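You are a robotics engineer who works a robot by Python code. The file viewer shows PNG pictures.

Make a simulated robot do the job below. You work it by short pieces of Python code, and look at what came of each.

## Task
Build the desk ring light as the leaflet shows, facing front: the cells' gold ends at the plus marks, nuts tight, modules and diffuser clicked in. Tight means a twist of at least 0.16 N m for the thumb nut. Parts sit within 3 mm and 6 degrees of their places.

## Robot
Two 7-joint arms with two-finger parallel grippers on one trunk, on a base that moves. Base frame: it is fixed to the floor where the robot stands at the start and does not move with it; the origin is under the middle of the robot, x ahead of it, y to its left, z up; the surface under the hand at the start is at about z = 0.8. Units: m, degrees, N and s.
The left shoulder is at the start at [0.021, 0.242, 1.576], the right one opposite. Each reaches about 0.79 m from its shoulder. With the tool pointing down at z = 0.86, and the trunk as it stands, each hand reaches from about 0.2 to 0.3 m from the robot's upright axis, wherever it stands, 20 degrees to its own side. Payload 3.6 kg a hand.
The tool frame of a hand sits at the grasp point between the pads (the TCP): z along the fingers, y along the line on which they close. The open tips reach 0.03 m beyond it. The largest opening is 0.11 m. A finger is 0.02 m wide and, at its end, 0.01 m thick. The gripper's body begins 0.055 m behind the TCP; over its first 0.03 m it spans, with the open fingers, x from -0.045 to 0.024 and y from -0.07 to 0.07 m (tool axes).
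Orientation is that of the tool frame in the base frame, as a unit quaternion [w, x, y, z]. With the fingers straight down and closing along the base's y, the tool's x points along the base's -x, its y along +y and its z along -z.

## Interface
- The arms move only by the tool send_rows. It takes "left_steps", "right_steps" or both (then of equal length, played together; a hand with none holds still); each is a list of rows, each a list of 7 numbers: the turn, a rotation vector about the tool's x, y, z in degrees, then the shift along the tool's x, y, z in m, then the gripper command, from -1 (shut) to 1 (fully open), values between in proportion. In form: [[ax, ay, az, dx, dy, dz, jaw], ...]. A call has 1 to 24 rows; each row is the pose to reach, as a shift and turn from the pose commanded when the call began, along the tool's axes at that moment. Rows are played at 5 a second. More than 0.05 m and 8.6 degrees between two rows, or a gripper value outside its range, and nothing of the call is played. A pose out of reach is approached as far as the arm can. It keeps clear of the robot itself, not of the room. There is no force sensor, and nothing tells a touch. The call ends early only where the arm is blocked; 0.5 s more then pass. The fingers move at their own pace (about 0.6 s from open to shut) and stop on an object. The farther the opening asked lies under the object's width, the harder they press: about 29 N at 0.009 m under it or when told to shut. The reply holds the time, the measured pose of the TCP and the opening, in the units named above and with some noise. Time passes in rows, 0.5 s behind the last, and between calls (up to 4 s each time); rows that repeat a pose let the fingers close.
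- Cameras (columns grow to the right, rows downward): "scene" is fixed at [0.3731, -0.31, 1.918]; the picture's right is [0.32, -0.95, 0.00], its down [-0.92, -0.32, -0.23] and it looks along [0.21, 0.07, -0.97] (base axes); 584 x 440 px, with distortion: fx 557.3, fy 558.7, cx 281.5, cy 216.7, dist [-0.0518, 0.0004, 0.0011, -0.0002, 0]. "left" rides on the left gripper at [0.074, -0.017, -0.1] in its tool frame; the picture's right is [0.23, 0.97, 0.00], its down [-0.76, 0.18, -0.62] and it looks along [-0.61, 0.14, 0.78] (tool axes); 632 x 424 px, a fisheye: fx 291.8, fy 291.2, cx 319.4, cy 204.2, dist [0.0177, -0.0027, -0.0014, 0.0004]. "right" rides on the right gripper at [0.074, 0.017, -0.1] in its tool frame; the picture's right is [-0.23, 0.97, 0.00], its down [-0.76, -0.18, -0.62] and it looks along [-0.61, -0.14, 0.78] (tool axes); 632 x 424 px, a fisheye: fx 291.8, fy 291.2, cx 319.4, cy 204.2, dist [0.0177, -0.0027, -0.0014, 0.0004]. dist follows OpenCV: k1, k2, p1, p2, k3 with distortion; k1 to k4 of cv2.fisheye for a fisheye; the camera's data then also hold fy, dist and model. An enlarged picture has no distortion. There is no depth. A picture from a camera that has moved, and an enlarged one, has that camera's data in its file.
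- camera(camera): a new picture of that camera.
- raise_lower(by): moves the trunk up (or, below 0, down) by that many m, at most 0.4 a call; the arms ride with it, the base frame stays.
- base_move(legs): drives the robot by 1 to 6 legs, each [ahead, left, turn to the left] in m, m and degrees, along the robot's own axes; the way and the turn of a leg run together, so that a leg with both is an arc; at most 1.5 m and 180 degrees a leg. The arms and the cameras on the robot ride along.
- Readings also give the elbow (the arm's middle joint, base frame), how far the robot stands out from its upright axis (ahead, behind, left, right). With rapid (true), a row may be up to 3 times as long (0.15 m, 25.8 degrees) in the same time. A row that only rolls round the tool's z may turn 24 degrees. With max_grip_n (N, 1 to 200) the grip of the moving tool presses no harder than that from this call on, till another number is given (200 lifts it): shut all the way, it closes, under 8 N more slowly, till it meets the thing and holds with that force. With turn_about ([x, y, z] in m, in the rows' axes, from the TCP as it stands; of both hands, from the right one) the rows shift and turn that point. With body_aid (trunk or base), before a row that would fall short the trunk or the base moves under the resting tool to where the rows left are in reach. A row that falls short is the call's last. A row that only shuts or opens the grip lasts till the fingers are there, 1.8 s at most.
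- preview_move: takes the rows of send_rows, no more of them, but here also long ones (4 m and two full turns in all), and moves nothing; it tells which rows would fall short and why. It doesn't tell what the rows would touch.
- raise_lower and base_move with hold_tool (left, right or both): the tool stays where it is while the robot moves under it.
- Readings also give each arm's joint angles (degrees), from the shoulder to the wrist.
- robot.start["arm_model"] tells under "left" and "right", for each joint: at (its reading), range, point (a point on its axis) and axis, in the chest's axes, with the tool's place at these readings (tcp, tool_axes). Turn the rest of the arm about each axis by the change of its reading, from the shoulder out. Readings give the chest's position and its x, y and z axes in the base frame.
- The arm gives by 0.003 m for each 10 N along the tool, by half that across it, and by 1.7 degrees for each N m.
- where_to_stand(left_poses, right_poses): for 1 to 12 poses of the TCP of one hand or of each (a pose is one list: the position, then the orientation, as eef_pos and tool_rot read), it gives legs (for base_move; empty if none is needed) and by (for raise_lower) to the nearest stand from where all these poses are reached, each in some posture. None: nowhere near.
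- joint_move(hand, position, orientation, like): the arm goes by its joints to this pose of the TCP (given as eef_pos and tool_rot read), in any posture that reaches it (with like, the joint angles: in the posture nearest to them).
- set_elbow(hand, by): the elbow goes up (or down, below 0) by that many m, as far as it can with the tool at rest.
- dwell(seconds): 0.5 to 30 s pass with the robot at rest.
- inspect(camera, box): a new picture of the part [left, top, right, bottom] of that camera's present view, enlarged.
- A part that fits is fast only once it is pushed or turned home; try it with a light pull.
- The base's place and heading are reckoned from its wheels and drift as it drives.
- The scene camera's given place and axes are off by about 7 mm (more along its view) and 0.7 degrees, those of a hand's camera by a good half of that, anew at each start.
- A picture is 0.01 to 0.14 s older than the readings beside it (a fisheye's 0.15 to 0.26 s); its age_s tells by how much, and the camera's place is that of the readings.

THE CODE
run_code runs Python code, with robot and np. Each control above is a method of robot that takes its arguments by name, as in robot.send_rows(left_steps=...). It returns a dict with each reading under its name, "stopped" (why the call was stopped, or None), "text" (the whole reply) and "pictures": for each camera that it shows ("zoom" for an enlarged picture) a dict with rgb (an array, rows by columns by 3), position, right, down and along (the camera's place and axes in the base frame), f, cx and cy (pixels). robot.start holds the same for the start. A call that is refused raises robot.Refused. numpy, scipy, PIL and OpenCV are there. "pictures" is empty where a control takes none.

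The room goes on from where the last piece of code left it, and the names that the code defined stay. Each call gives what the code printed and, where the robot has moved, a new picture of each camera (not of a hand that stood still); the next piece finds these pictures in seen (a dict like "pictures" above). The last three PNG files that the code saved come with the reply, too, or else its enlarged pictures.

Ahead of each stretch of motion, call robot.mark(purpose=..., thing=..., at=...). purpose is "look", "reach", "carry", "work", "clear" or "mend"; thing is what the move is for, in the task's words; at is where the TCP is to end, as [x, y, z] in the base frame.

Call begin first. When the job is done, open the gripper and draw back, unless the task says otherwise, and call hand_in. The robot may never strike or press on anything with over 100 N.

Request:
begin()

```text
The code runs in /workdir/runs/start0.
t: 0.0
left_eef_pos: [0.4123, -0.0036, 1.1624]
left_tool_rot: [-0.001, 0.001, 1.0, 0.001]
left_opening: 0.1098
left_joint angles: [28.0, -9.9, -36.3, 74.4, 55.1, -128.4, 84.5]
left_elbow: [0.1839, 0.1702, 1.3156]
right_eef_pos: [0.426, -0.3775, 1.1415]
right_tool_rot: [0.0, 0.0, 1.0, 0.0]
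right_opening: 0.1102
right_joint angles: [42.0, 52.7, -63.7, 81.6, 89.5, -86.3, 51.2]
right_elbow: [0.1708, -0.4765, 1.4291]
trunk travel left (down, up): [-0.69, 0.074]
robot x, y, heading: [-0.001, 0.0013, -0.0]
stands out: [0.485, 0.27, 0.303, 0.546]
chest position: [-0.0003, -0.0014, 1.5766]
chest axes: [[1.0, 0.0, -0.0018], [0.0, 1.0, 0.0002], [0.0018, -0.0002, 1.0]]
at 0 s; pictures: scene, right, left
```

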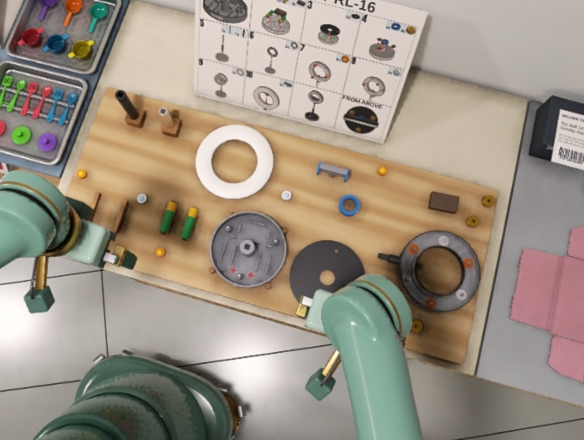

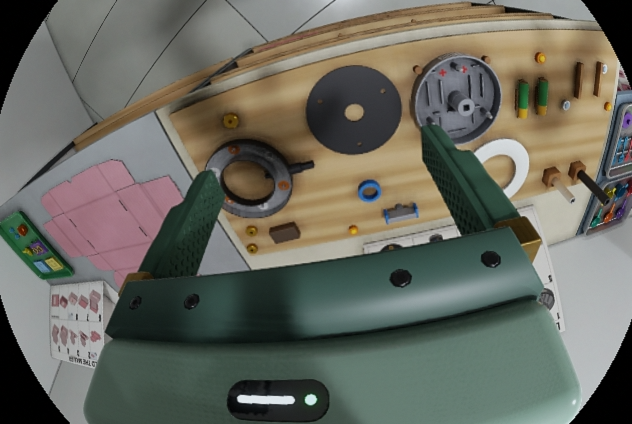

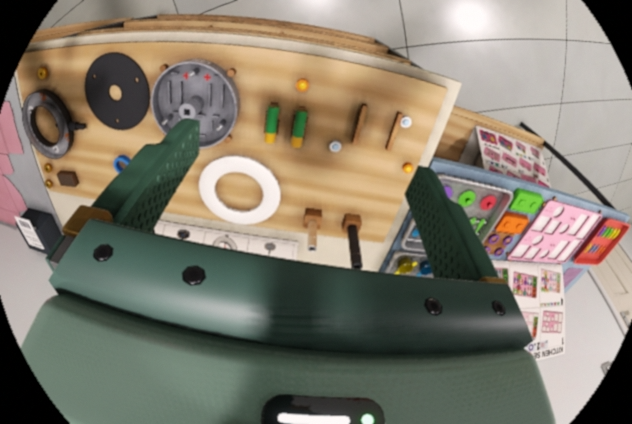

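```python
from PIL import Image
import os
print(os.getcwd())
print(robot.start.keys())
print(robot.start['arm_model'])
for k,v in robot.start['pictures'].items():
    print(k,{a:b for a,b in v.items() if a!='rgb'})
def zoom(cam,box,name):
    r=robot.inspect(camera=cam,box=box)
    p=r['pictures']['zoom']
    Image.fromarray(p['rgb']).save(name+'.png')
    print(name,p['rgb'].shape)
    return p
z=zoom('scene',[185,0,435,150],'leaf')
print({a:b for a,b in z.items() if a!='rgb'})
```

```text
/workdir/runs/start0
dict_keys(['stopped', 'text', 't', 'left_eef_pos', 'left_tool_rot', 'left_opening', 'left_joint angles', 'left_elbow', 'right_eef_pos', 'right_tool_rot', 'right_opening', 'right_joint angles', 'right_elbow', 'trunk travel left (down, up)', 'robot x, y, heading', 'stands out', 'chest position', 'chest axes', 'pictures', 'arm_model'])
{'left': {'at': [27.97, -9.94, -36.33, 74.39, 55.09, -128.42, 84.54], 'range': [[-66.0, 170.0], [-23.0, 147.0], [-147.0, 147.0], [2.0, 144.0], [-164.0, 164.0], [-164.0, 164.0], [-172.0, 172.0]], 'point': [[0.0194, 0.174, 0.0002], [0.0194, 0.242, 0.0002], [0.0627, 0.2258, -0.0812], [0.183, 0.1711, -0.2575], [0.2611, 0.1147, -0.2656], [0.4106, -0.0044, -0.223], [0.4107, -0.0045, -0.278]], 'axis': [[0.0, -1.0, 0.0002], [0.883, 0.0001, 0.4693], [-0.4622, 0.1729, 0.8697], [-0.5885, -0.7935, -0.1551], [-0.7633, 0.6085, -0.2172], [-0.8628, -0.0822, 0.4988], [-0.0016, 0.0003, 1.0]], 'slides': [False, False, False, False, False, False, False], 'tcp': [0.4109, -0.0045, -0.413], 'tool_axes': [[-1.0, 0.0001, -0.0016], [0.0001, 1.0, -0.0003], [0.0016, -0.0003, -1.0]]}, 'right': {'at': [41.96, 52.73, -63.66, 81.58, 89.55, -86.33, 51.24], 'range': [[-66.0, 170.0], [-23.0, 147.0], [-147.0, 147.0], [2.0, 144.0], [-164.0, 164.0], [-164.0, 164.0], [-172.0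, 172.0]], 'point': [[0.0194, -0.1734, 0.0003], [0.0194, -0.2414, 0.0003], [0.0573, -0.3159, -0.0418], [0.1693, -0.4739, -0.1469], [0.2566, -0.4604, -0.1862], [0.4245, -0.3781, -0.2444], [0.4246, -0.3782, -0.2994]], 'axis': [[0.0, -1.0, 0.0002], [-0.7434, -0.0001, -0.6689], [0.405, -0.7959, -0.45], [0.4301, -0.2685, 0.862], [0.8575, 0.4202, -0.2969], [0.6764, -0.5422, -0.4984], [0.0018, -0.0009, -1.0]], 'slides': [False, False, False, False, False, False, False], 'tcp': [0.4249, -0.3783, -0.4344], 'tool_axes': [[-1.0, -0.0006, -0.0018], [-0.0006, 1.0, -0.0009], [0.0018, -0.0009, -1.0]]}}
scene {'position': array([ 0.3731, -0.31  ,  1.918 ]), 'right': array([ 0.3248, -0.9458,  0.    ]), 'down': array([-0.9211, -0.3163, -0.227 ]), 'along': array([ 0.2147,  0.0737, -0.9739]), 'f': 557.3, 'cx': 281.5, 'cy': 216.7, 'fy': 558.7, 'dist': array([-0.0518,  0.0004,  0.0011, -0.0002,  0.    ]), 'model': 'radial', 'age_s': 0.081}
right {'position': array([ 0.3518, -0.3606,  1.2407]), 'right': array([2.265e-01, 9.740e-01, 6.000e-04]), 'down': array([ 0.7621, -0.1776,  0.6226]), 'along': array([ 0.6065, -0.1405, -0.7826]), 'f': 291.8, 'cx': 319.4, 'cy': 204.2, 'fy': 291.2, 'dist': array([ 0.0177, -0.0027, -0.0014,  0.0004]), 'model': 'fisheye', 'age_s': 0.168}
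left {'position': array([ 0.3372, -0.0211,  1.2634]), 'right': array([-2.272e-01,  9.739e-01, -9.000e-04]), 'down': array([0.7627, 0.1785, 0.6217]), 'along': array([ 0.6056,  0.1406, -0.7833]), 'f': 291.8, 'cx': 319.4, 'cy': 204.2, 'fy': 291.2, 'dist': array([ 0.0177, -0.0027, -0.0014,  0.0004]), 'model': 'fisheye', 'age_s': 0.228}
leaf (443, 584, 3)
{'position': array([ 0.3731, -0.31  ,  1.918 ]), 'right': array([ 0.3248, -0.9458,  0.    ]), 'down': array([-0.9211, -0.3163, -0.227 ]), 'along': array([ 0.2147,  0.0737, -0.9739]), 'f': 1286.0, 'cx': 224.9, 'cy': 548.5, 'age_s': 0.081}
at 0 s; pictures: leaf.png
```

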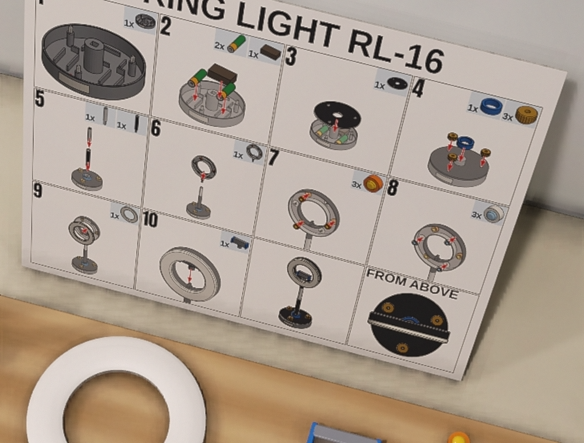

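```python
def zooms(cam,boxes,name,cols=2):
    ims=[]
    for b in boxes:
        p=robot.inspect(camera=cam,box=b)['pictures']['zoom']
        ims.append(p['rgb'])
    h=max(i.shape[0] for i in ims); w=max(i.shape[1] for i in ims)
    rows=(len(ims)+cols-1)//cols
    M=np.zeros((rows*h,cols*w,3),np.uint8)
    for k,i in enumerate(ims):
        M[(k//cols)*h:(k//cols)*h+i.shape[0],(k%cols)*w:(k%cols)*w+i.shape[1]]=i
    Image.fromarray(M).save(name+'.png')
zooms('scene',[[190,0,265,50],[245,0,320,56],[295,5,370,62],[350,15,425,75]],'l1')
zooms('scene',[[185,18,260,74],[237,27,312,83],[287,40,362,96],[340,55,415,111]],'l2')
zooms('scene',[[185,55,260,111],[232,66,307,122],[280,80,355,136],[330,90,405,146]],'l3')
```

```text
at 0 s; pictures: l1.png, l2.png, l3.png
```

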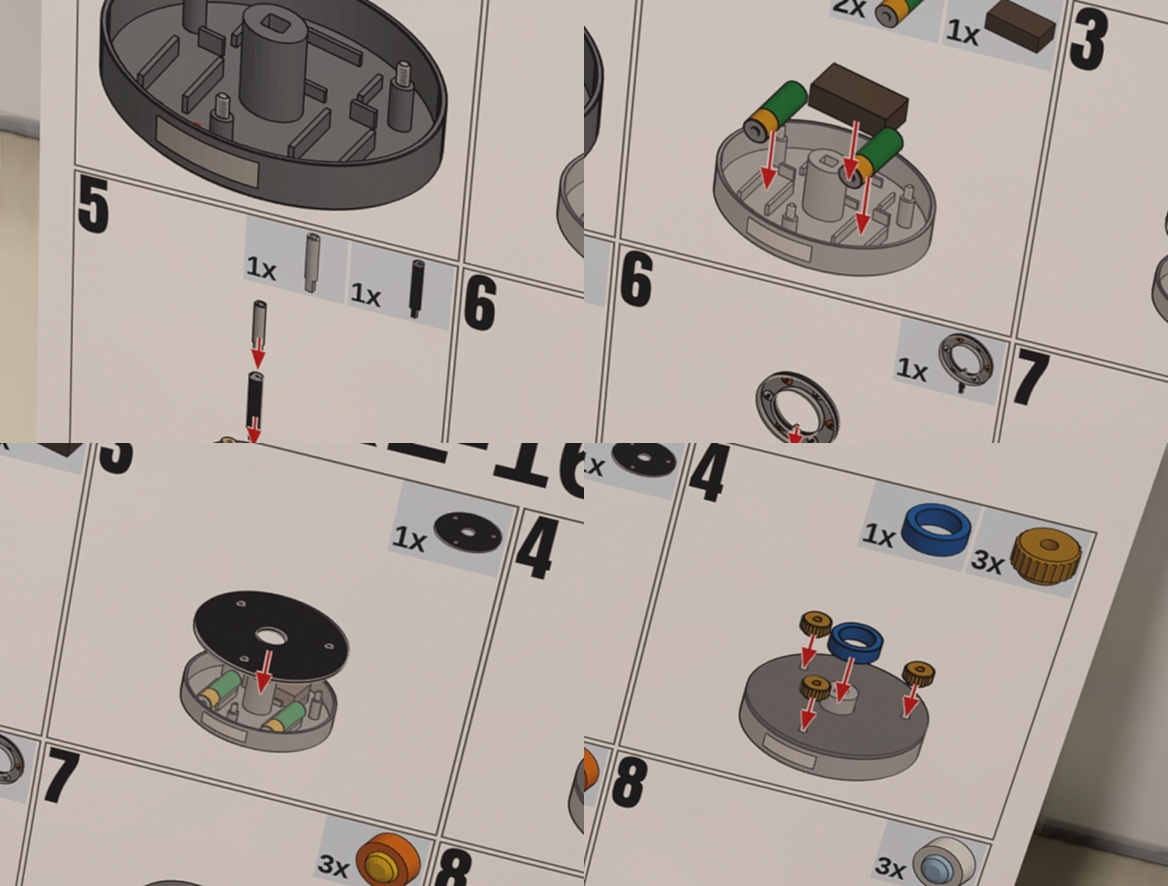

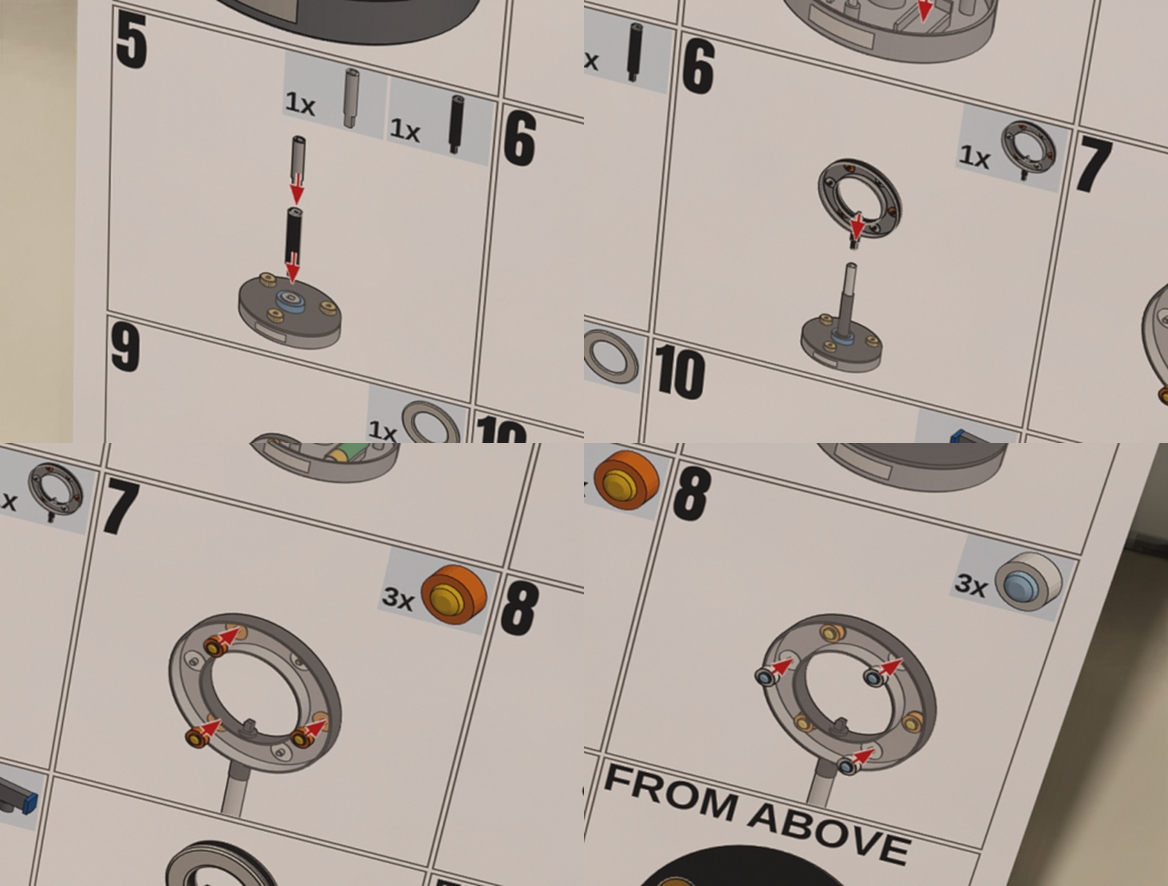

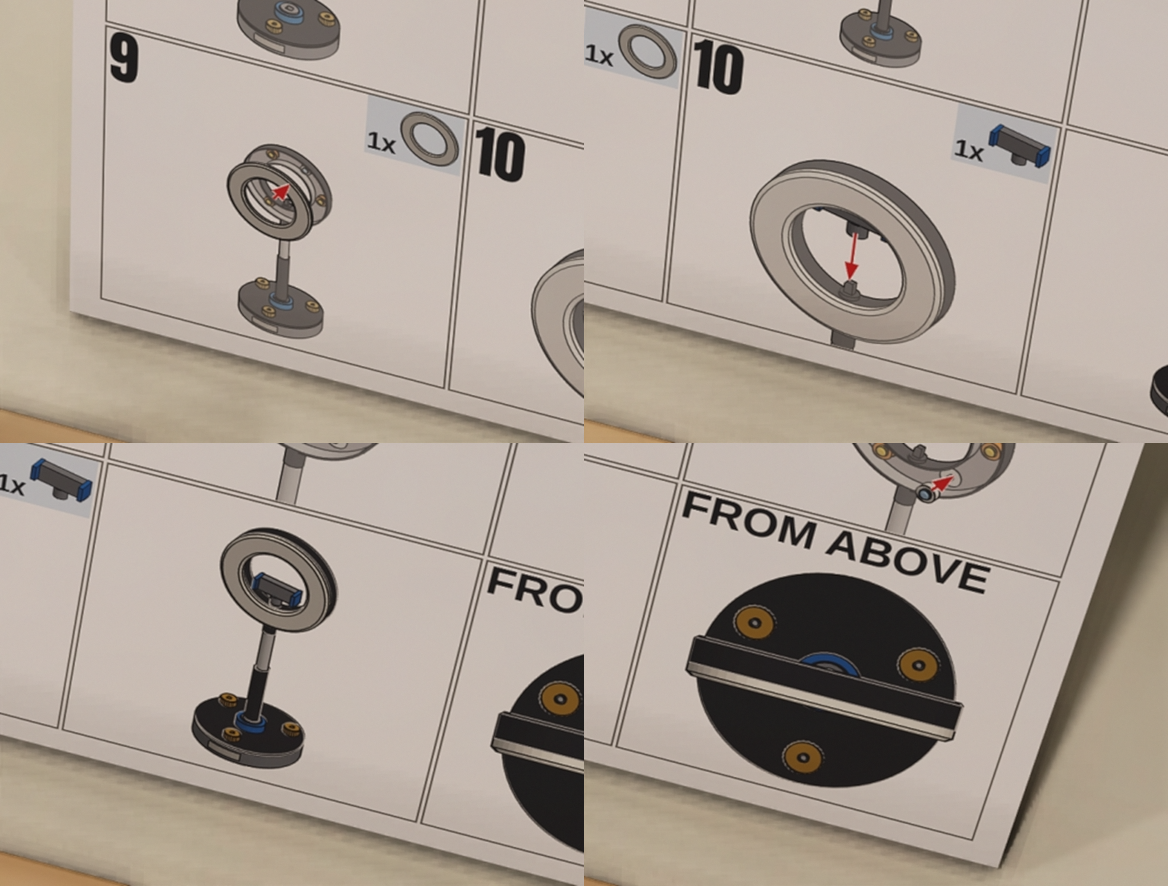

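```python
zooms('scene',[[200,205,300,280],[200,225,300,300],[385,220,495,303],[385,250,495,333]],'p1')
zooms('scene',[[100,80,200,155],[70,160,170,235],[130,185,230,260],[300,150,400,225]],'p2')
zooms('scene',[[415,180,515,255],[185,120,305,210],[280,230,380,305],[370,290,470,365]],'p3')
```

```text
at 0 s; pictures: p1.png, p2.png, p3.png
```

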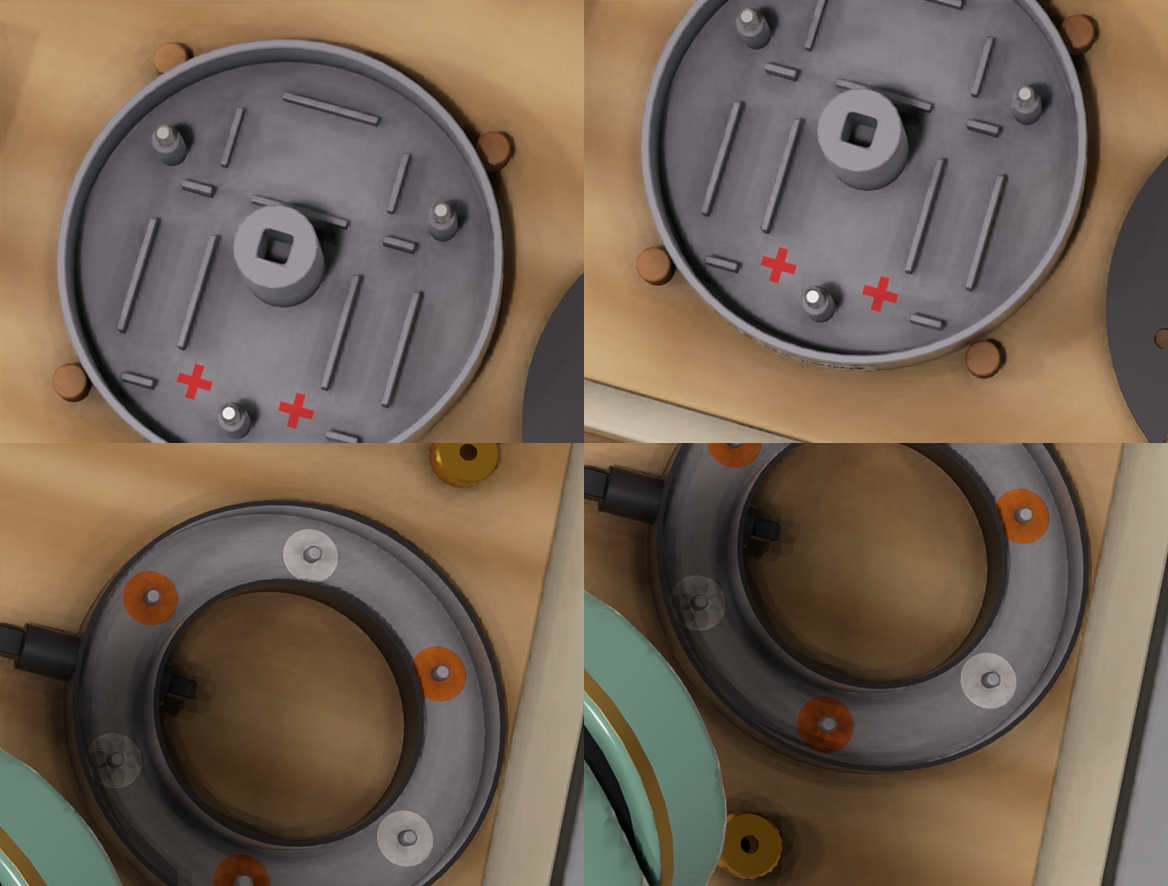

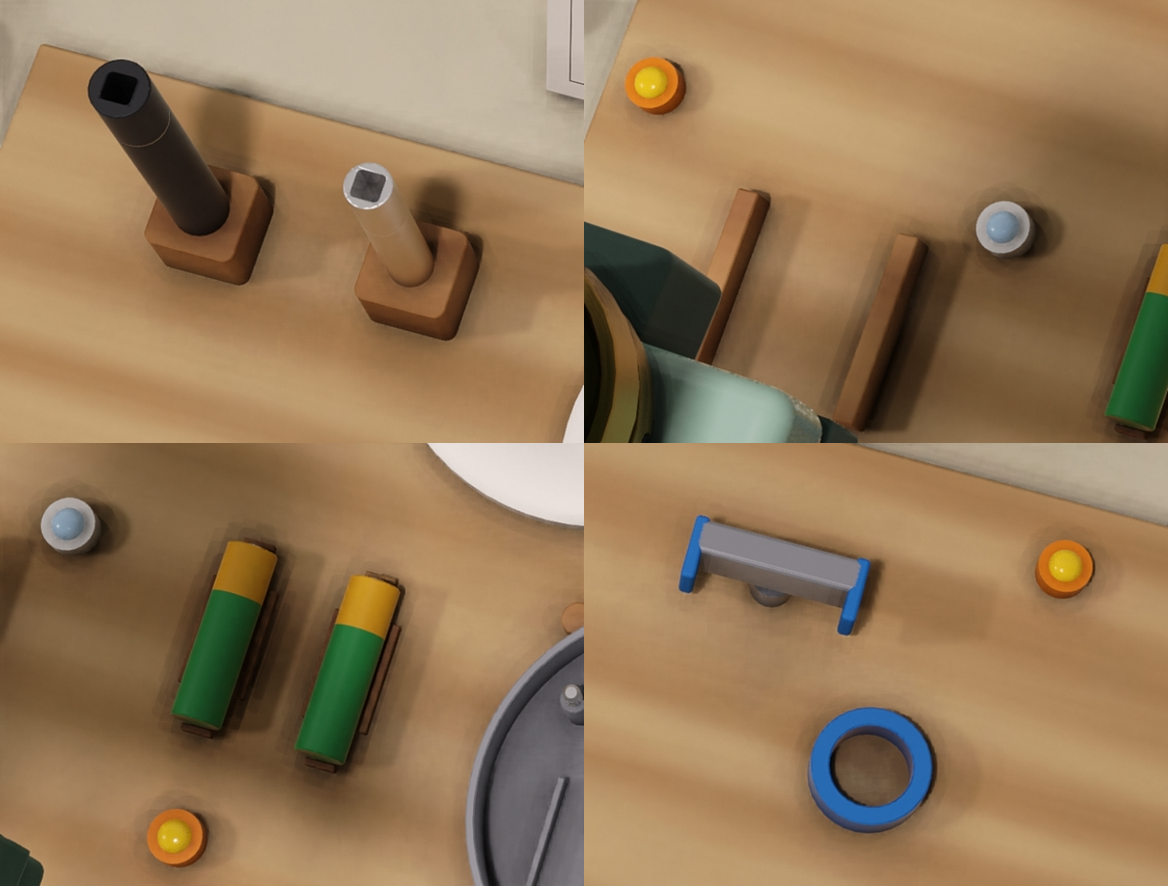

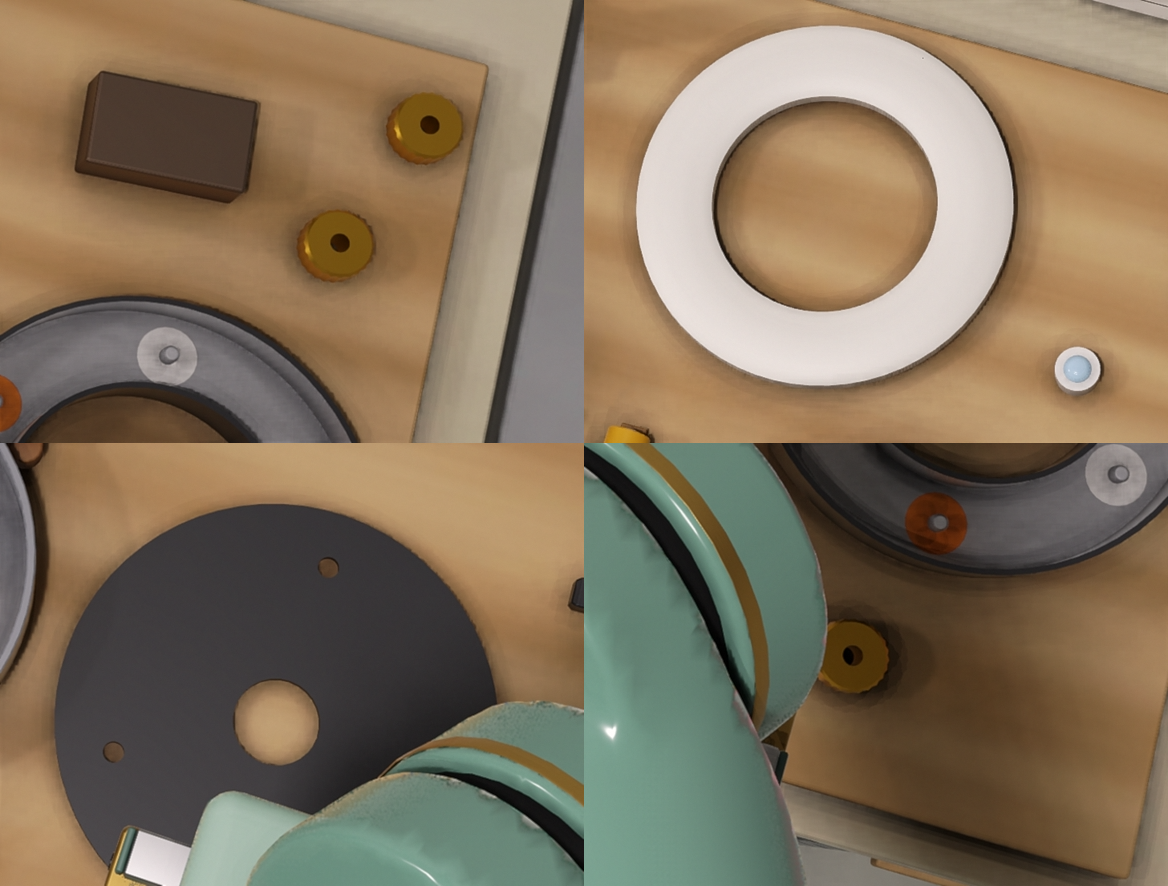

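```python
zooms('right',[[295,55,415,165],[400,45,520,155],[195,130,325,230],[340,165,440,240]],'r1')
zooms('left',[[140,50,250,155],[250,70,350,160],[335,90,435,180],[285,195,385,275]],'r2')
zooms('left',[[185,145,295,230],[70,45,160,135],[0,60,100,170],[30,140,140,200]],'r3')
```

```text
at 0 s; pictures: r1.png, r2.png, r3.png
```

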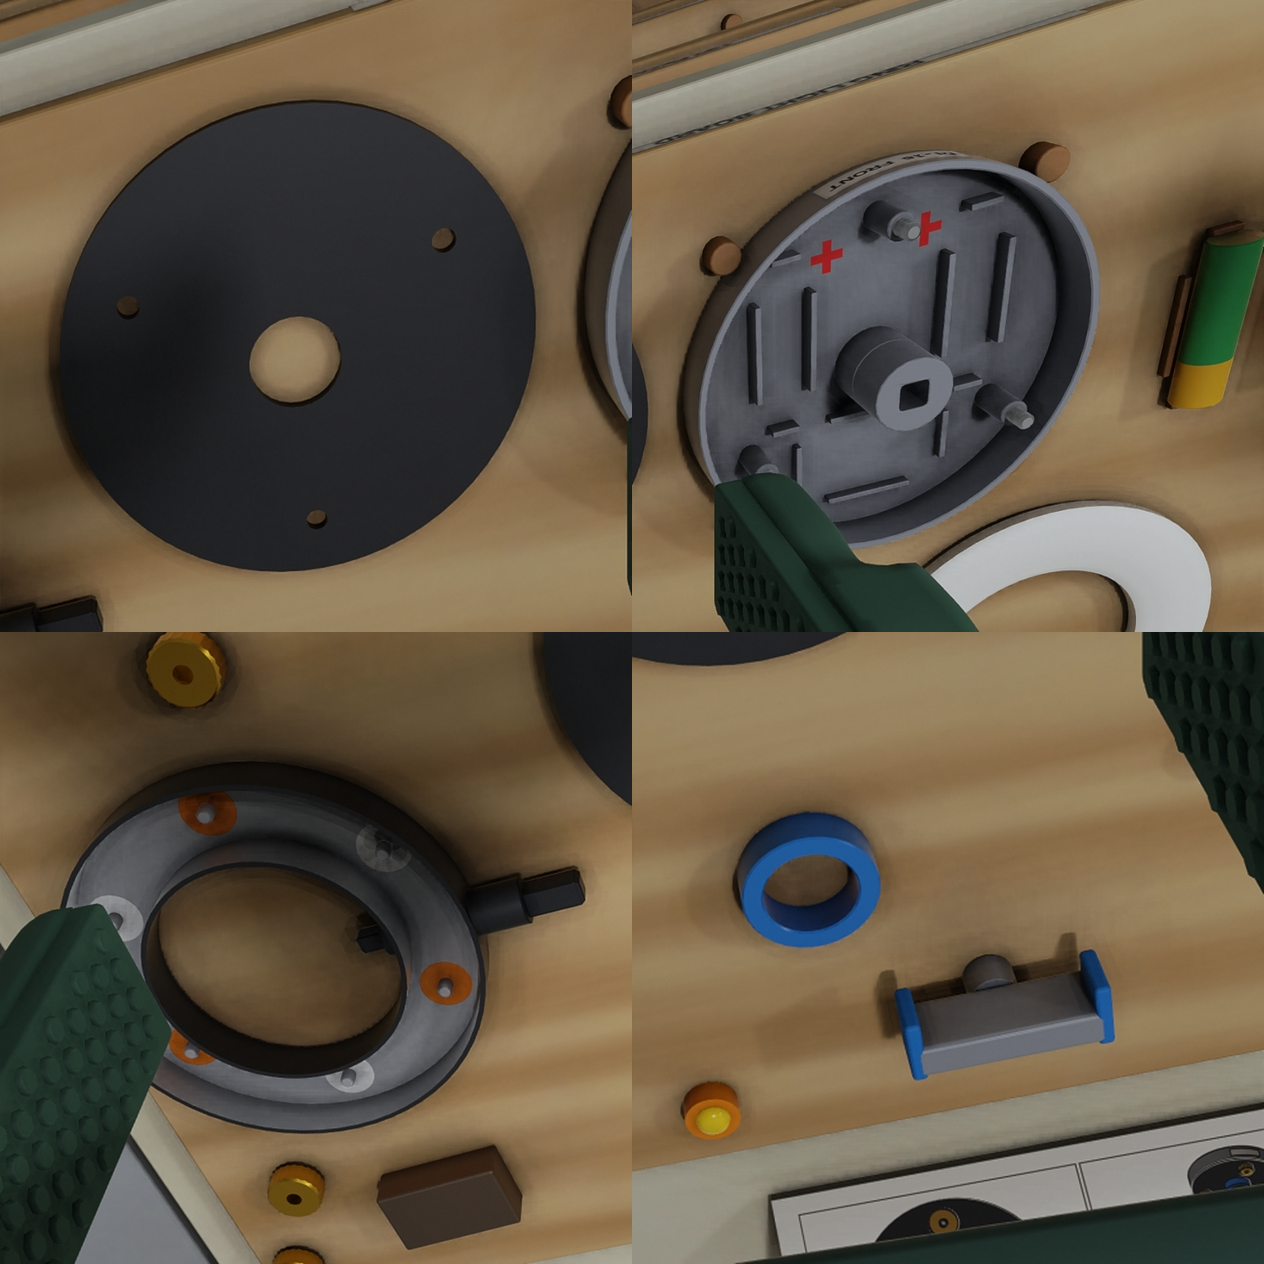

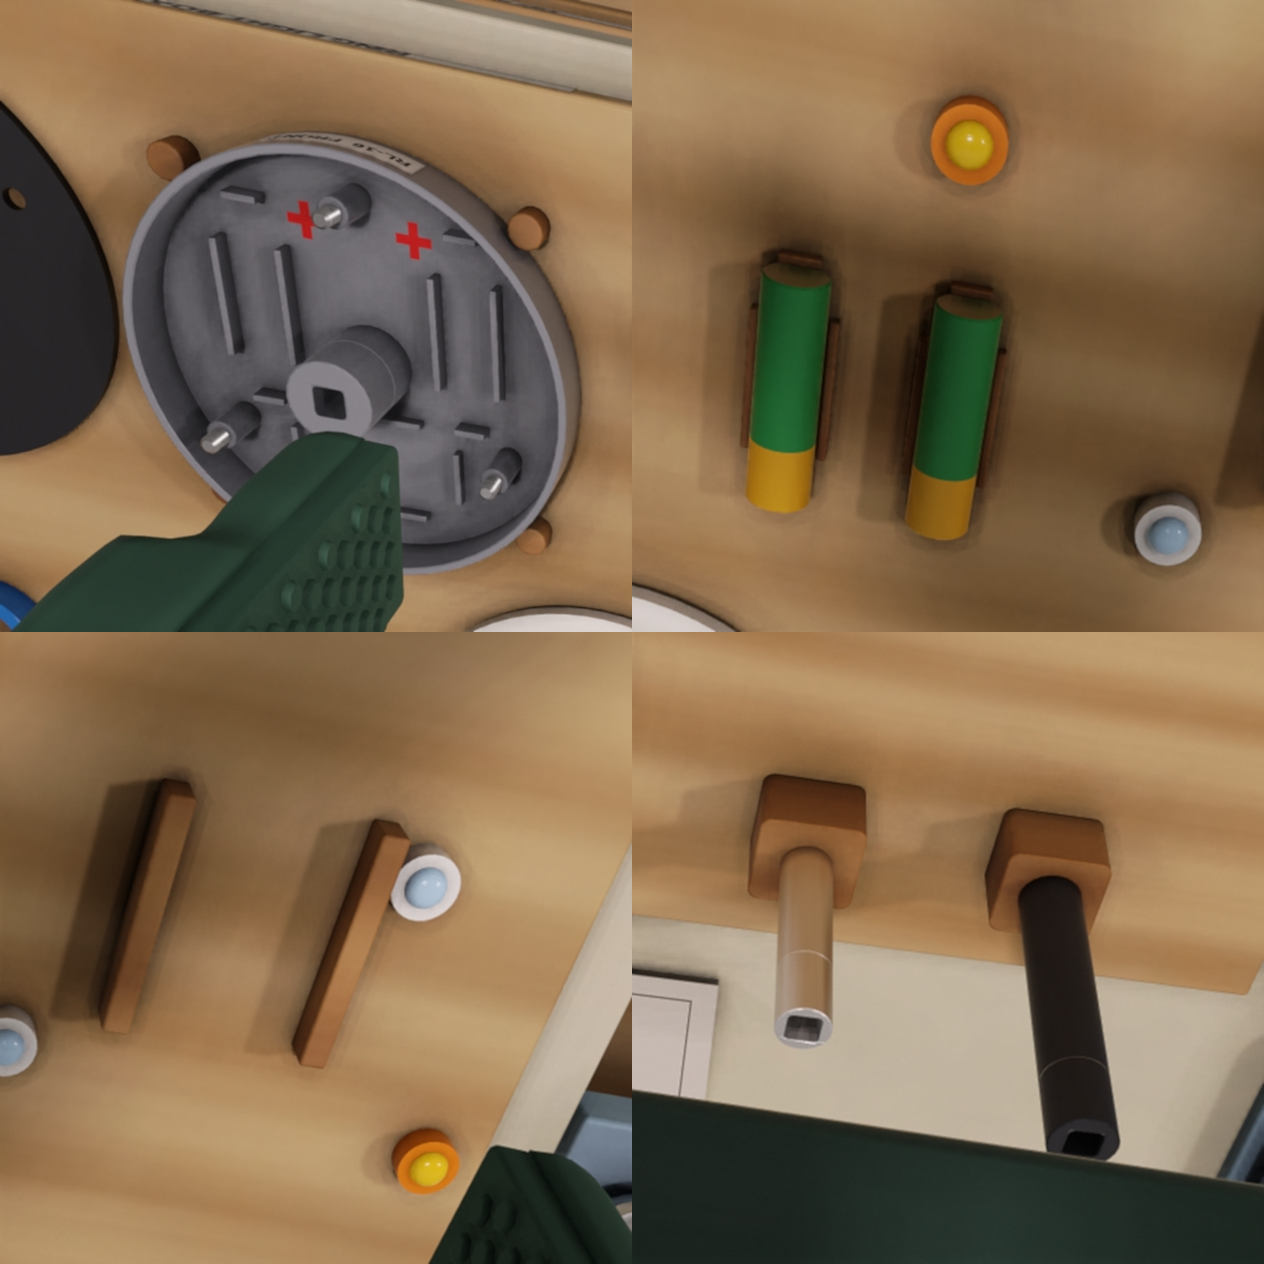

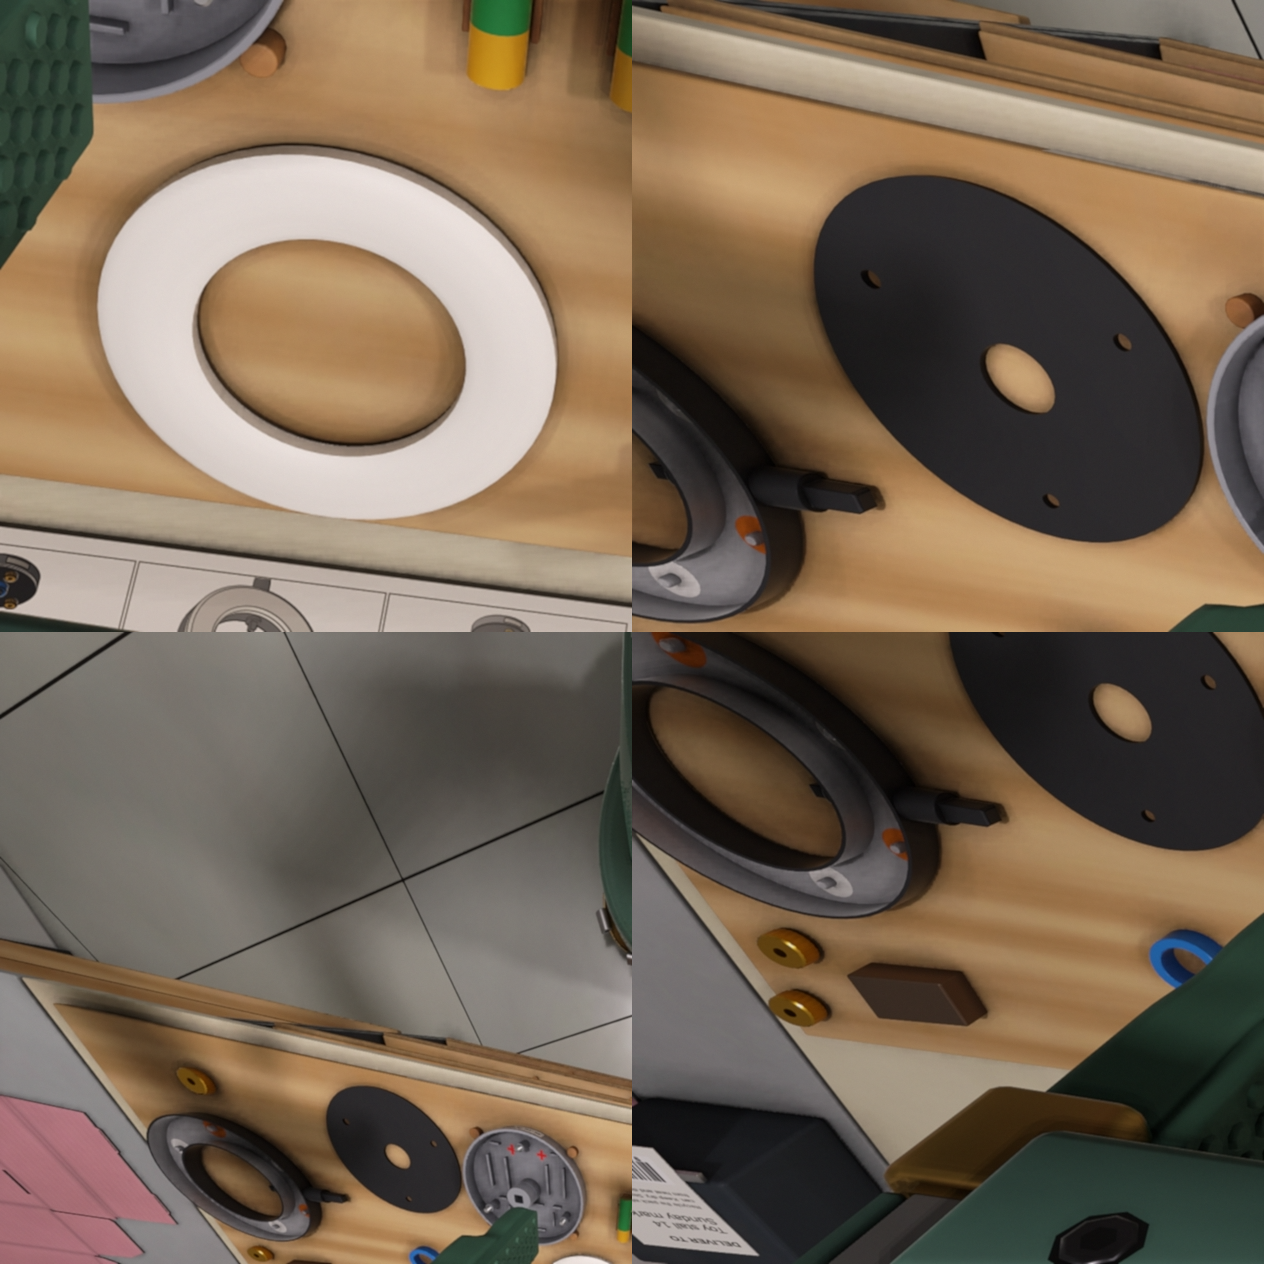

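```python
for i in range(4):
    r=robot.camera(camera='right')
    if i==0: print(r.keys()); print(r['text'])
    p=r['pictures']['right']
    print(p['position'],p['right'],p['down'],p['along'],r.get('right_eef_pos'),r.get('right_tool_rot'),r.get('t'))
for i in range(3):
    r=robot.inspect(camera='right',box=[295,55,415,165])
    p=r['pictures']['zoom']
    print({a:b for a,b in p.items() if a!='rgb'})
print(r['text'])
print([m for m in dir(robot) if not m.startswith('_')])
```

```text
dict_keys(['stopped', 'text', 'taken', 'pictures'])
taken
[ 0.3518 -0.3606  1.2407] [2.265e-01 9.740e-01 6.000e-04] [ 0.7621 -0.1776  0.6226] [ 0.6065 -0.1405 -0.7826] None None None
[ 0.3518 -0.3606  1.2407] [2.265e-01 9.740e-01 6.000e-04] [ 0.7621 -0.1776  0.6226] [ 0.6065 -0.1405 -0.7826] None None None
[ 0.3518 -0.3606  1.2407] [2.265e-01 9.740e-01 6.000e-04] [ 0.7621 -0.1776  0.6226] [ 0.6065 -0.1405 -0.7826] None None None
[ 0.3518 -0.3606  1.2407] [2.265e-01 9.740e-01 6.000e-04] [ 0.7621 -0.1776  0.6226] [ 0.6065 -0.1405 -0.7826] None None None
{'position': array([ 0.3518, -0.3606,  1.2407]), 'right': array([2.265e-01, 9.740e-01, 6.000e-04]), 'down': array([ 0.7621, -0.1776,  0.6226]), 'along': array([ 0.6065, -0.1405, -0.7826]), 'f': 1362.8, 'cx': 124.6, 'cy': 804.8, 'age_s': 0.168}
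{'position': array([ 0.3518, -0.3606,  1.2407]), 'right': array([2.265e-01, 9.740e-01, 6.000e-04]), 'down': array([ 0.7621, -0.1776,  0.6226]), 'along': array([ 0.6065, -0.1405, -0.7826]), 'f': 1362.8, 'cx': 124.6, 'cy': 804.8, 'age_s': 0.168}
{'position': array([ 0.3518, -0.3606,  1.2407]), 'right': array([2.265e-01, 9.740e-01, 6.000e-04]), 'down': array([ 0.7621, -0.1776,  0.6226]), 'along': array([ 0.6065, -0.1405, -0.7826]), 'f': 1362.8, 'cx': 124.6, 'cy': 804.8, 'age_s': 0.168}
4.67 times; it has an f, cx and cy of its own
['Refused', 'start']
at 0 s; pictures: 043_zoom.png, 044_zoom.png, 045_zoom.png
```

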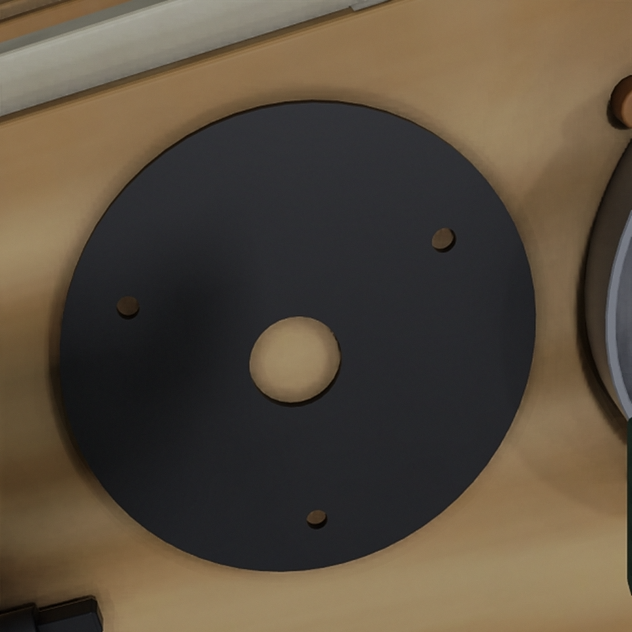

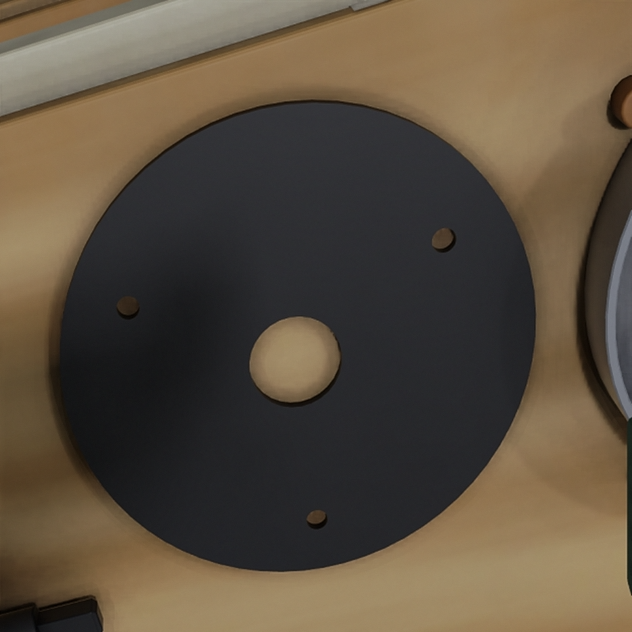

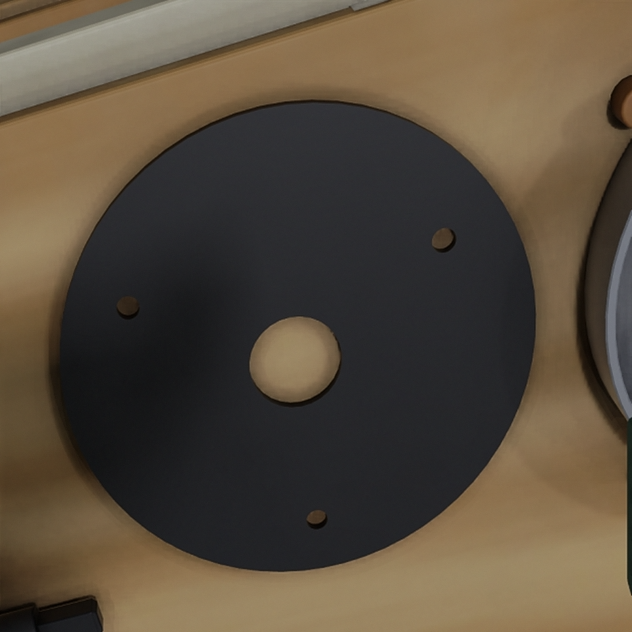

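```python
lib = r'''
import numpy as np, cv2
from PIL import Image, ImageDraw
from scipy.spatial.transform import Rotation as Rot
from scipy.optimize import least_squares
from scipy import ndimage as ndi
np.set_printoptions(precision=4,suppress=True,linewidth=160)
def A(*a): return np.array(a,float) if len(a)>1 else np.array(a[0],float)
def unit(v): v=np.array(v,float); return v/np.linalg.norm(v)
def mkview(cam,p):
    R=np.stack([p['right'],p['down'],p['along']],1); U,_,Vt=np.linalg.svd(R); R=U@Vt
    return dict(cam=cam,pos=np.array(p['position'],float),R=R,f=p['f'],fy=p.get('fy',p['f']),cx=p['cx'],cy=p['cy'],rgb=p['rgb'],model=p.get('model'),dist=p.get('dist'))
def cpose(v,cal=None):
    c=(cal or CAL)[v['cam']]
    return v['pos']+v['R']@c[3:], v['R']@Rot.from_rotvec(c[:3]).as_matrix()
def proj(v,P,cal=None):
    o,R=cpose(v,cal); Q=(np.array(P,float)-o)@R
    x=Q[...,0]/Q[...,2]; y=Q[...,1]/Q[...,2]
    if v['model']=='fisheye':
        rr=np.hypot(Q[...,0],Q[...,1])+1e-12; th=np.arctan2(rr,Q[...,2]); k=v['dist']
        td=th*(1+k[0]*th**2+k[1]*th**4+k[2]*th**6+k[3]*th**8); x=Q[...,0]/rr*td; y=Q[...,1]/rr*td
    elif v['model']=='radial':
        k=v['dist']; r2=x*x+y*y; s=1+k[0]*r2+k[1]*r2*r2
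        x,y=x*s+2*k[2]*x*y+k[3]*(r2+2*x*x), y*s+k[2]*(r2+2*y*y)+2*k[3]*x*y
    return np.stack([v['f']*x+v['cx'],v['fy']*y+v['cy']],-1)
def ray(v,uv,cal=None):
    o,R=cpose(v,cal); uv=np.array(uv,float)
    x=(uv[...,0]-v['cx'])/v['f']; y=(uv[...,1]-v['cy'])/v['fy']
    if v['model']=='fisheye':
        td=np.hypot(x,y)+1e-12; th=td.copy(); k=v['dist']
        for i in range(8): th=td/(1+k[0]*th**2+k[1]*th**4+k[2]*th**6+k[3]*th**8)
        d=np.stack([x/td*np.sin(th),y/td*np.sin(th),np.cos(th)],-1)
    else:
        if v['model']=='radial':
            k=v['dist']; x0,y0=x,y
            for i in range(8):
                r2=x*x+y*y; s=1+k[0]*r2+k[1]*r2*r2
                x,y=(x0-2*k[2]*x*y-k[3]*(r2+2*x*x))/s,(y0-k[2]*(r2+2*y*y)-2*k[3]*x*y)/s
        d=np.stack([x,y,np.ones_like(x)],-1); d/=np.linalg.norm(d,axis=-1,keepdims=True)
    return o,d@R.T
def onplane(v,uv,z,n=(0,0,1),cal=None):
    o,d=ray(v,uv,cal); n=A(n); zz=z if np.isscalar(z) else A(z)@n
    t=(zz-o@n)/(d@n); return o+d*np.asarray(t)[...,None]
def tri(obs,cal=None):
    M=np.zeros((3,3)); b=np.zeros(3); rs=[]
    for v,uv in obs:
        o,d=ray(v,uv,cal); Pm=np.eye(3)-np.outer(d,d); M+=Pm; b+=Pm@o; rs.append((o,Pm))
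    X=np.linalg.solve(M,b)
    return X,[round(float(np.linalg.norm(Pm@(X-o))*1000),2) for o,Pm in rs]
def main(cam):
    return mkview(cam,robot.camera(camera=cam)['pictures'][cam])
def zbox(cam,box):
    return mkview(cam,robot.inspect(camera=cam,box=[float(b) for b in box])['pictures']['zoom'])
def look(cam,P,rad,m=None):
    m=m or main(cam); P=A(P); o,R=cpose(m); d=unit(P-o); a=unit(np.cross(d,R[:,1])); b=np.cross(d,a)
    th=np.linspace(0,2*np.pi,24); uv=proj(m,P+rad*(np.cos(th)[:,None]*a+np.sin(th)[:,None]*b))
    H,W=m['rgb'].shape[:2]
    box=[max(0,int(uv[:,0].min())),max(0,int(uv[:,1].min())),min(W,int(uv[:,0].max())+1),min(H,int(uv[:,1].max())+1)]
    return zbox(cam,box)
def rect(v,C,half,res=None,eu=(0,-1,0),ev=(-1,0,0),N=600):
    C=A(C); eu=A(eu); ev=A(ev); s=(np.arange(N)-(N-1)/2)*2*half/N
    P=C+s[None,:,None]*eu+s[:,None,None]*ev
    uv=proj(v,P).astype(np.float32)
    return cv2.remap(v['rgb'],uv[...,0],uv[...,1],cv2.INTER_CUBIC)
def grid(im,C,half,step=0.01,eu=(0,-1,0),ev=(-1,0,0)):
    N=im.shape[0]; I=Image.fromarray(im.copy()); D=ImageDraw.Draw(I,'RGBA'); C=A(C)
    for e,ax in ((A(eu),0),(A(ev),1)):
        k=int(np.argmax(abs(e))); sg=np.sign(e[k]); c=C[k]
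        for g in np.arange(np.ceil((c-half)/step),np.floor((c+half)/step)+1)*step:
            p=(g-c)*sg*N/(2*half)+(N-1)/2
            if ax==0: D.line([(p,0),(p,N)],fill=(0,255,255,70)); D.text((p+2,2),'%.0f'%(g*1000),fill=(255,0,255,255))
            else: D.line([(0,p),(N,p)],fill=(0,255,255,70)); D.text((2,p+2),'%.0f'%(g*1000),fill=(255,0,255,255))
    return np.array(I)
def show(ims,name,cols=2):
    ims=[i['rgb'] if isinstance(i,dict) else i for i in ims]
    h=max(i.shape[0] for i in ims); w=max(i.shape[1] for i in ims); cols=min(cols,len(ims))
    rows=(len(ims)+cols-1)//cols; M=np.zeros((rows*h,cols*w,3),np.uint8)
    for k,i in enumerate(ims): M[(k//cols)*h:(k//cols)*h+i.shape[0],(k%cols)*w:(k%cols)*w+i.shape[1]]=i
    Image.fromarray(M).save(name+'.png')
def basis(n):
    n=unit(n); a=unit(np.cross(n,[1,0,0]) if abs(n[0])<0.8 else np.cross(n,[0,0,1])); return a,np.cross(n,a)
def circ(C,r,n=(0,0,1),N=72):
    a,b=basis(n); th=np.linspace(0,2*np.pi,N,endpoint=False); return A(C)+r*(np.cos(th)[:,None]*a+np.sin(th)[:,None]*b)
def draw(v,curves=(),pts=(),im=None,col=(255,0,255),dots=True):
    im=(v['rgb'] if im is None else im).copy()
    for c in curves:
        uv=proj(v,c)
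        if dots:
            for p in uv:
                if abs(p).max()<5000: cv2.circle(im,(int(p[0]*16),int(p[1]*16)),16,col,-1,cv2.LINE_AA,4)
        else: cv2.polylines(im,[np.round(uv*16).astype(np.int32)],False,col,1,cv2.LINE_AA,4)
    for p in pts:
        u=proj(v,p)
        if abs(u).max()<5000: cv2.drawMarker(im,(int(round(u[0])),int(round(u[1]))),(0,255,255),cv2.MARKER_CROSS,12,1)
    return im
def fitcirc(v,C,r,n=(0,0,1),w=0.002,fixr=False,sel=None,its=3,sig=1.0):
    """edge fit of a circle in the plane (C,n); gives centre in that plane, radius, inlier share, rms mm"""
    C=A(C); a,b=basis(n); th=np.linspace(0,2*np.pi,120,endpoint=False); E=np.cos(th)[:,None]*a+np.sin(th)[:,None]*b
    if sel is not None: E=E[sel(E)]
    im=cv2.GaussianBlur(v['rgb'].astype(np.float32),(0,0),sig); H,W=im.shape[:2]
    for it in range(its):
        s=np.linspace(-w,w,41); P=C+E[:,None,:]*(r+s)[None,:,None]; uv=proj(v,P).astype(np.float32)
        ok=((uv>1)&(uv<[W-2,H-2])).all((1,2))
        S=np.stack([ndi.map_coordinates(im[...,c],[uv[...,1],uv[...,0]],order=1) for c in range(3)],-1)
        G=np.linalg.norm(S[:,2:]-S[:,:-2],axis=-1); G=ndi.gaussian_filter1d(G,1.0,axis=1); k=G.argmax(1)
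        ok&=(k>0)&(k<38); k=np.clip(k,1,37); i=np.arange(len(k)); g0,g1,g2=G[i,k-1],G[i,k],G[i,k+1]
        ds=s[k+1]+(s[1]-s[0])*0.5*(g0-g2)/np.minimum(g0-2*g1+g2,-1e-6)
        Q=(C+E*(r+ds)[:,None])[ok]
        f=lambda x: np.linalg.norm(Q-(C+x[0]*a+x[1]*b),axis=1)-(r if fixr else r+x[2])
        o=least_squares(f,np.zeros(3),loss='cauchy',f_scale=w/12,x_scale=1e-3)
        res=o.fun; inl=abs(res)<w/5
        C=C+o.x[0]*a+o.x[1]*b; r=r if fixr else r+o.x[2]; 
        if it<its-1: w=max(w*0.6,0.0005)
    return C,r,inl.sum()/len(E),float(np.sqrt(np.mean(res[inl]**2))*1000)
'''
open('lib.py','w').write(lib)
CAL={c:np.zeros(6) for c in ('scene','left','right')}
exec(lib)
M0={c:main(c) for c in CAL}
# rough triangulation
print(tri([(M0['scene'],(286,195))]*1+[(M0['scene'],(286,195))]) if 0 else '')
print('plusL',tri([(M0['scene'],(233,270)),(M0['right'],(465,71)),(M0['left'],(207,77))]))
print('cover c',tri([(M0['scene'],(327,277)),(M0['right'],(354,112)),(M0['left'],(116,93))]))
print('orange',tri([(M0['scene'],(160,252)),(M0['right'],(540,58)),(M0['left'],(303,85))]))
print('blue',tri([(M0['scene'],(349,205)),(M0['right'],(369,190)),(M0['left'],(123,163))]))
```

```text
plusL (array([ 0.475 , -0.1692,  0.8264]), [6.75, 3.58, 5.08])
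cover c (array([ 0.5212, -0.3491,  0.8176]), [8.42, 6.53, 4.45])
orange (array([ 0.4622, -0.0191,  0.8222]), [6.06, 3.03, 3.74])
blue (array([ 0.6727, -0.3482,  0.8194]), [9.92, 7.74, 7.83])
at 0 s; pictures: none, as the robot has not moved
```

```python
def mosaic(cam,C,half,N=1200,tile=0.1,m=None,eu=(0,-1,0),ev=(-1,0,0)):
    m=m or main(cam); C=A(C); out=np.zeros((N,N,3),np.uint8); n=int(round(half*2/tile)); t=2*half/n; k=N//n
    for i in range(n):
        for j in range(n):
            c=C+A(eu)*(-half+t*(j+.5))+A(ev)*(-half+t*(i+.5))
            try: out[i*k:(i+1)*k,j*k:(j+1)*k]=rect(look(cam,c,t*0.75,m),c,t/2,N=k,eu=eu,ev=ev)
            except Exception as e: pass
    return out
C1=(0.6,-0.03,0.82);C2=(0.6,-0.47,0.82)
show([grid(mosaic('scene',C1,0.25,1200,0.167),C1,0.25,0.02)],'m1')
show([grid(mosaic('scene',C2,0.25,1200,0.167),C2,0.25,0.02)],'m2')
```

```text
at 0 s; pictures: m1.png, m2.png
```

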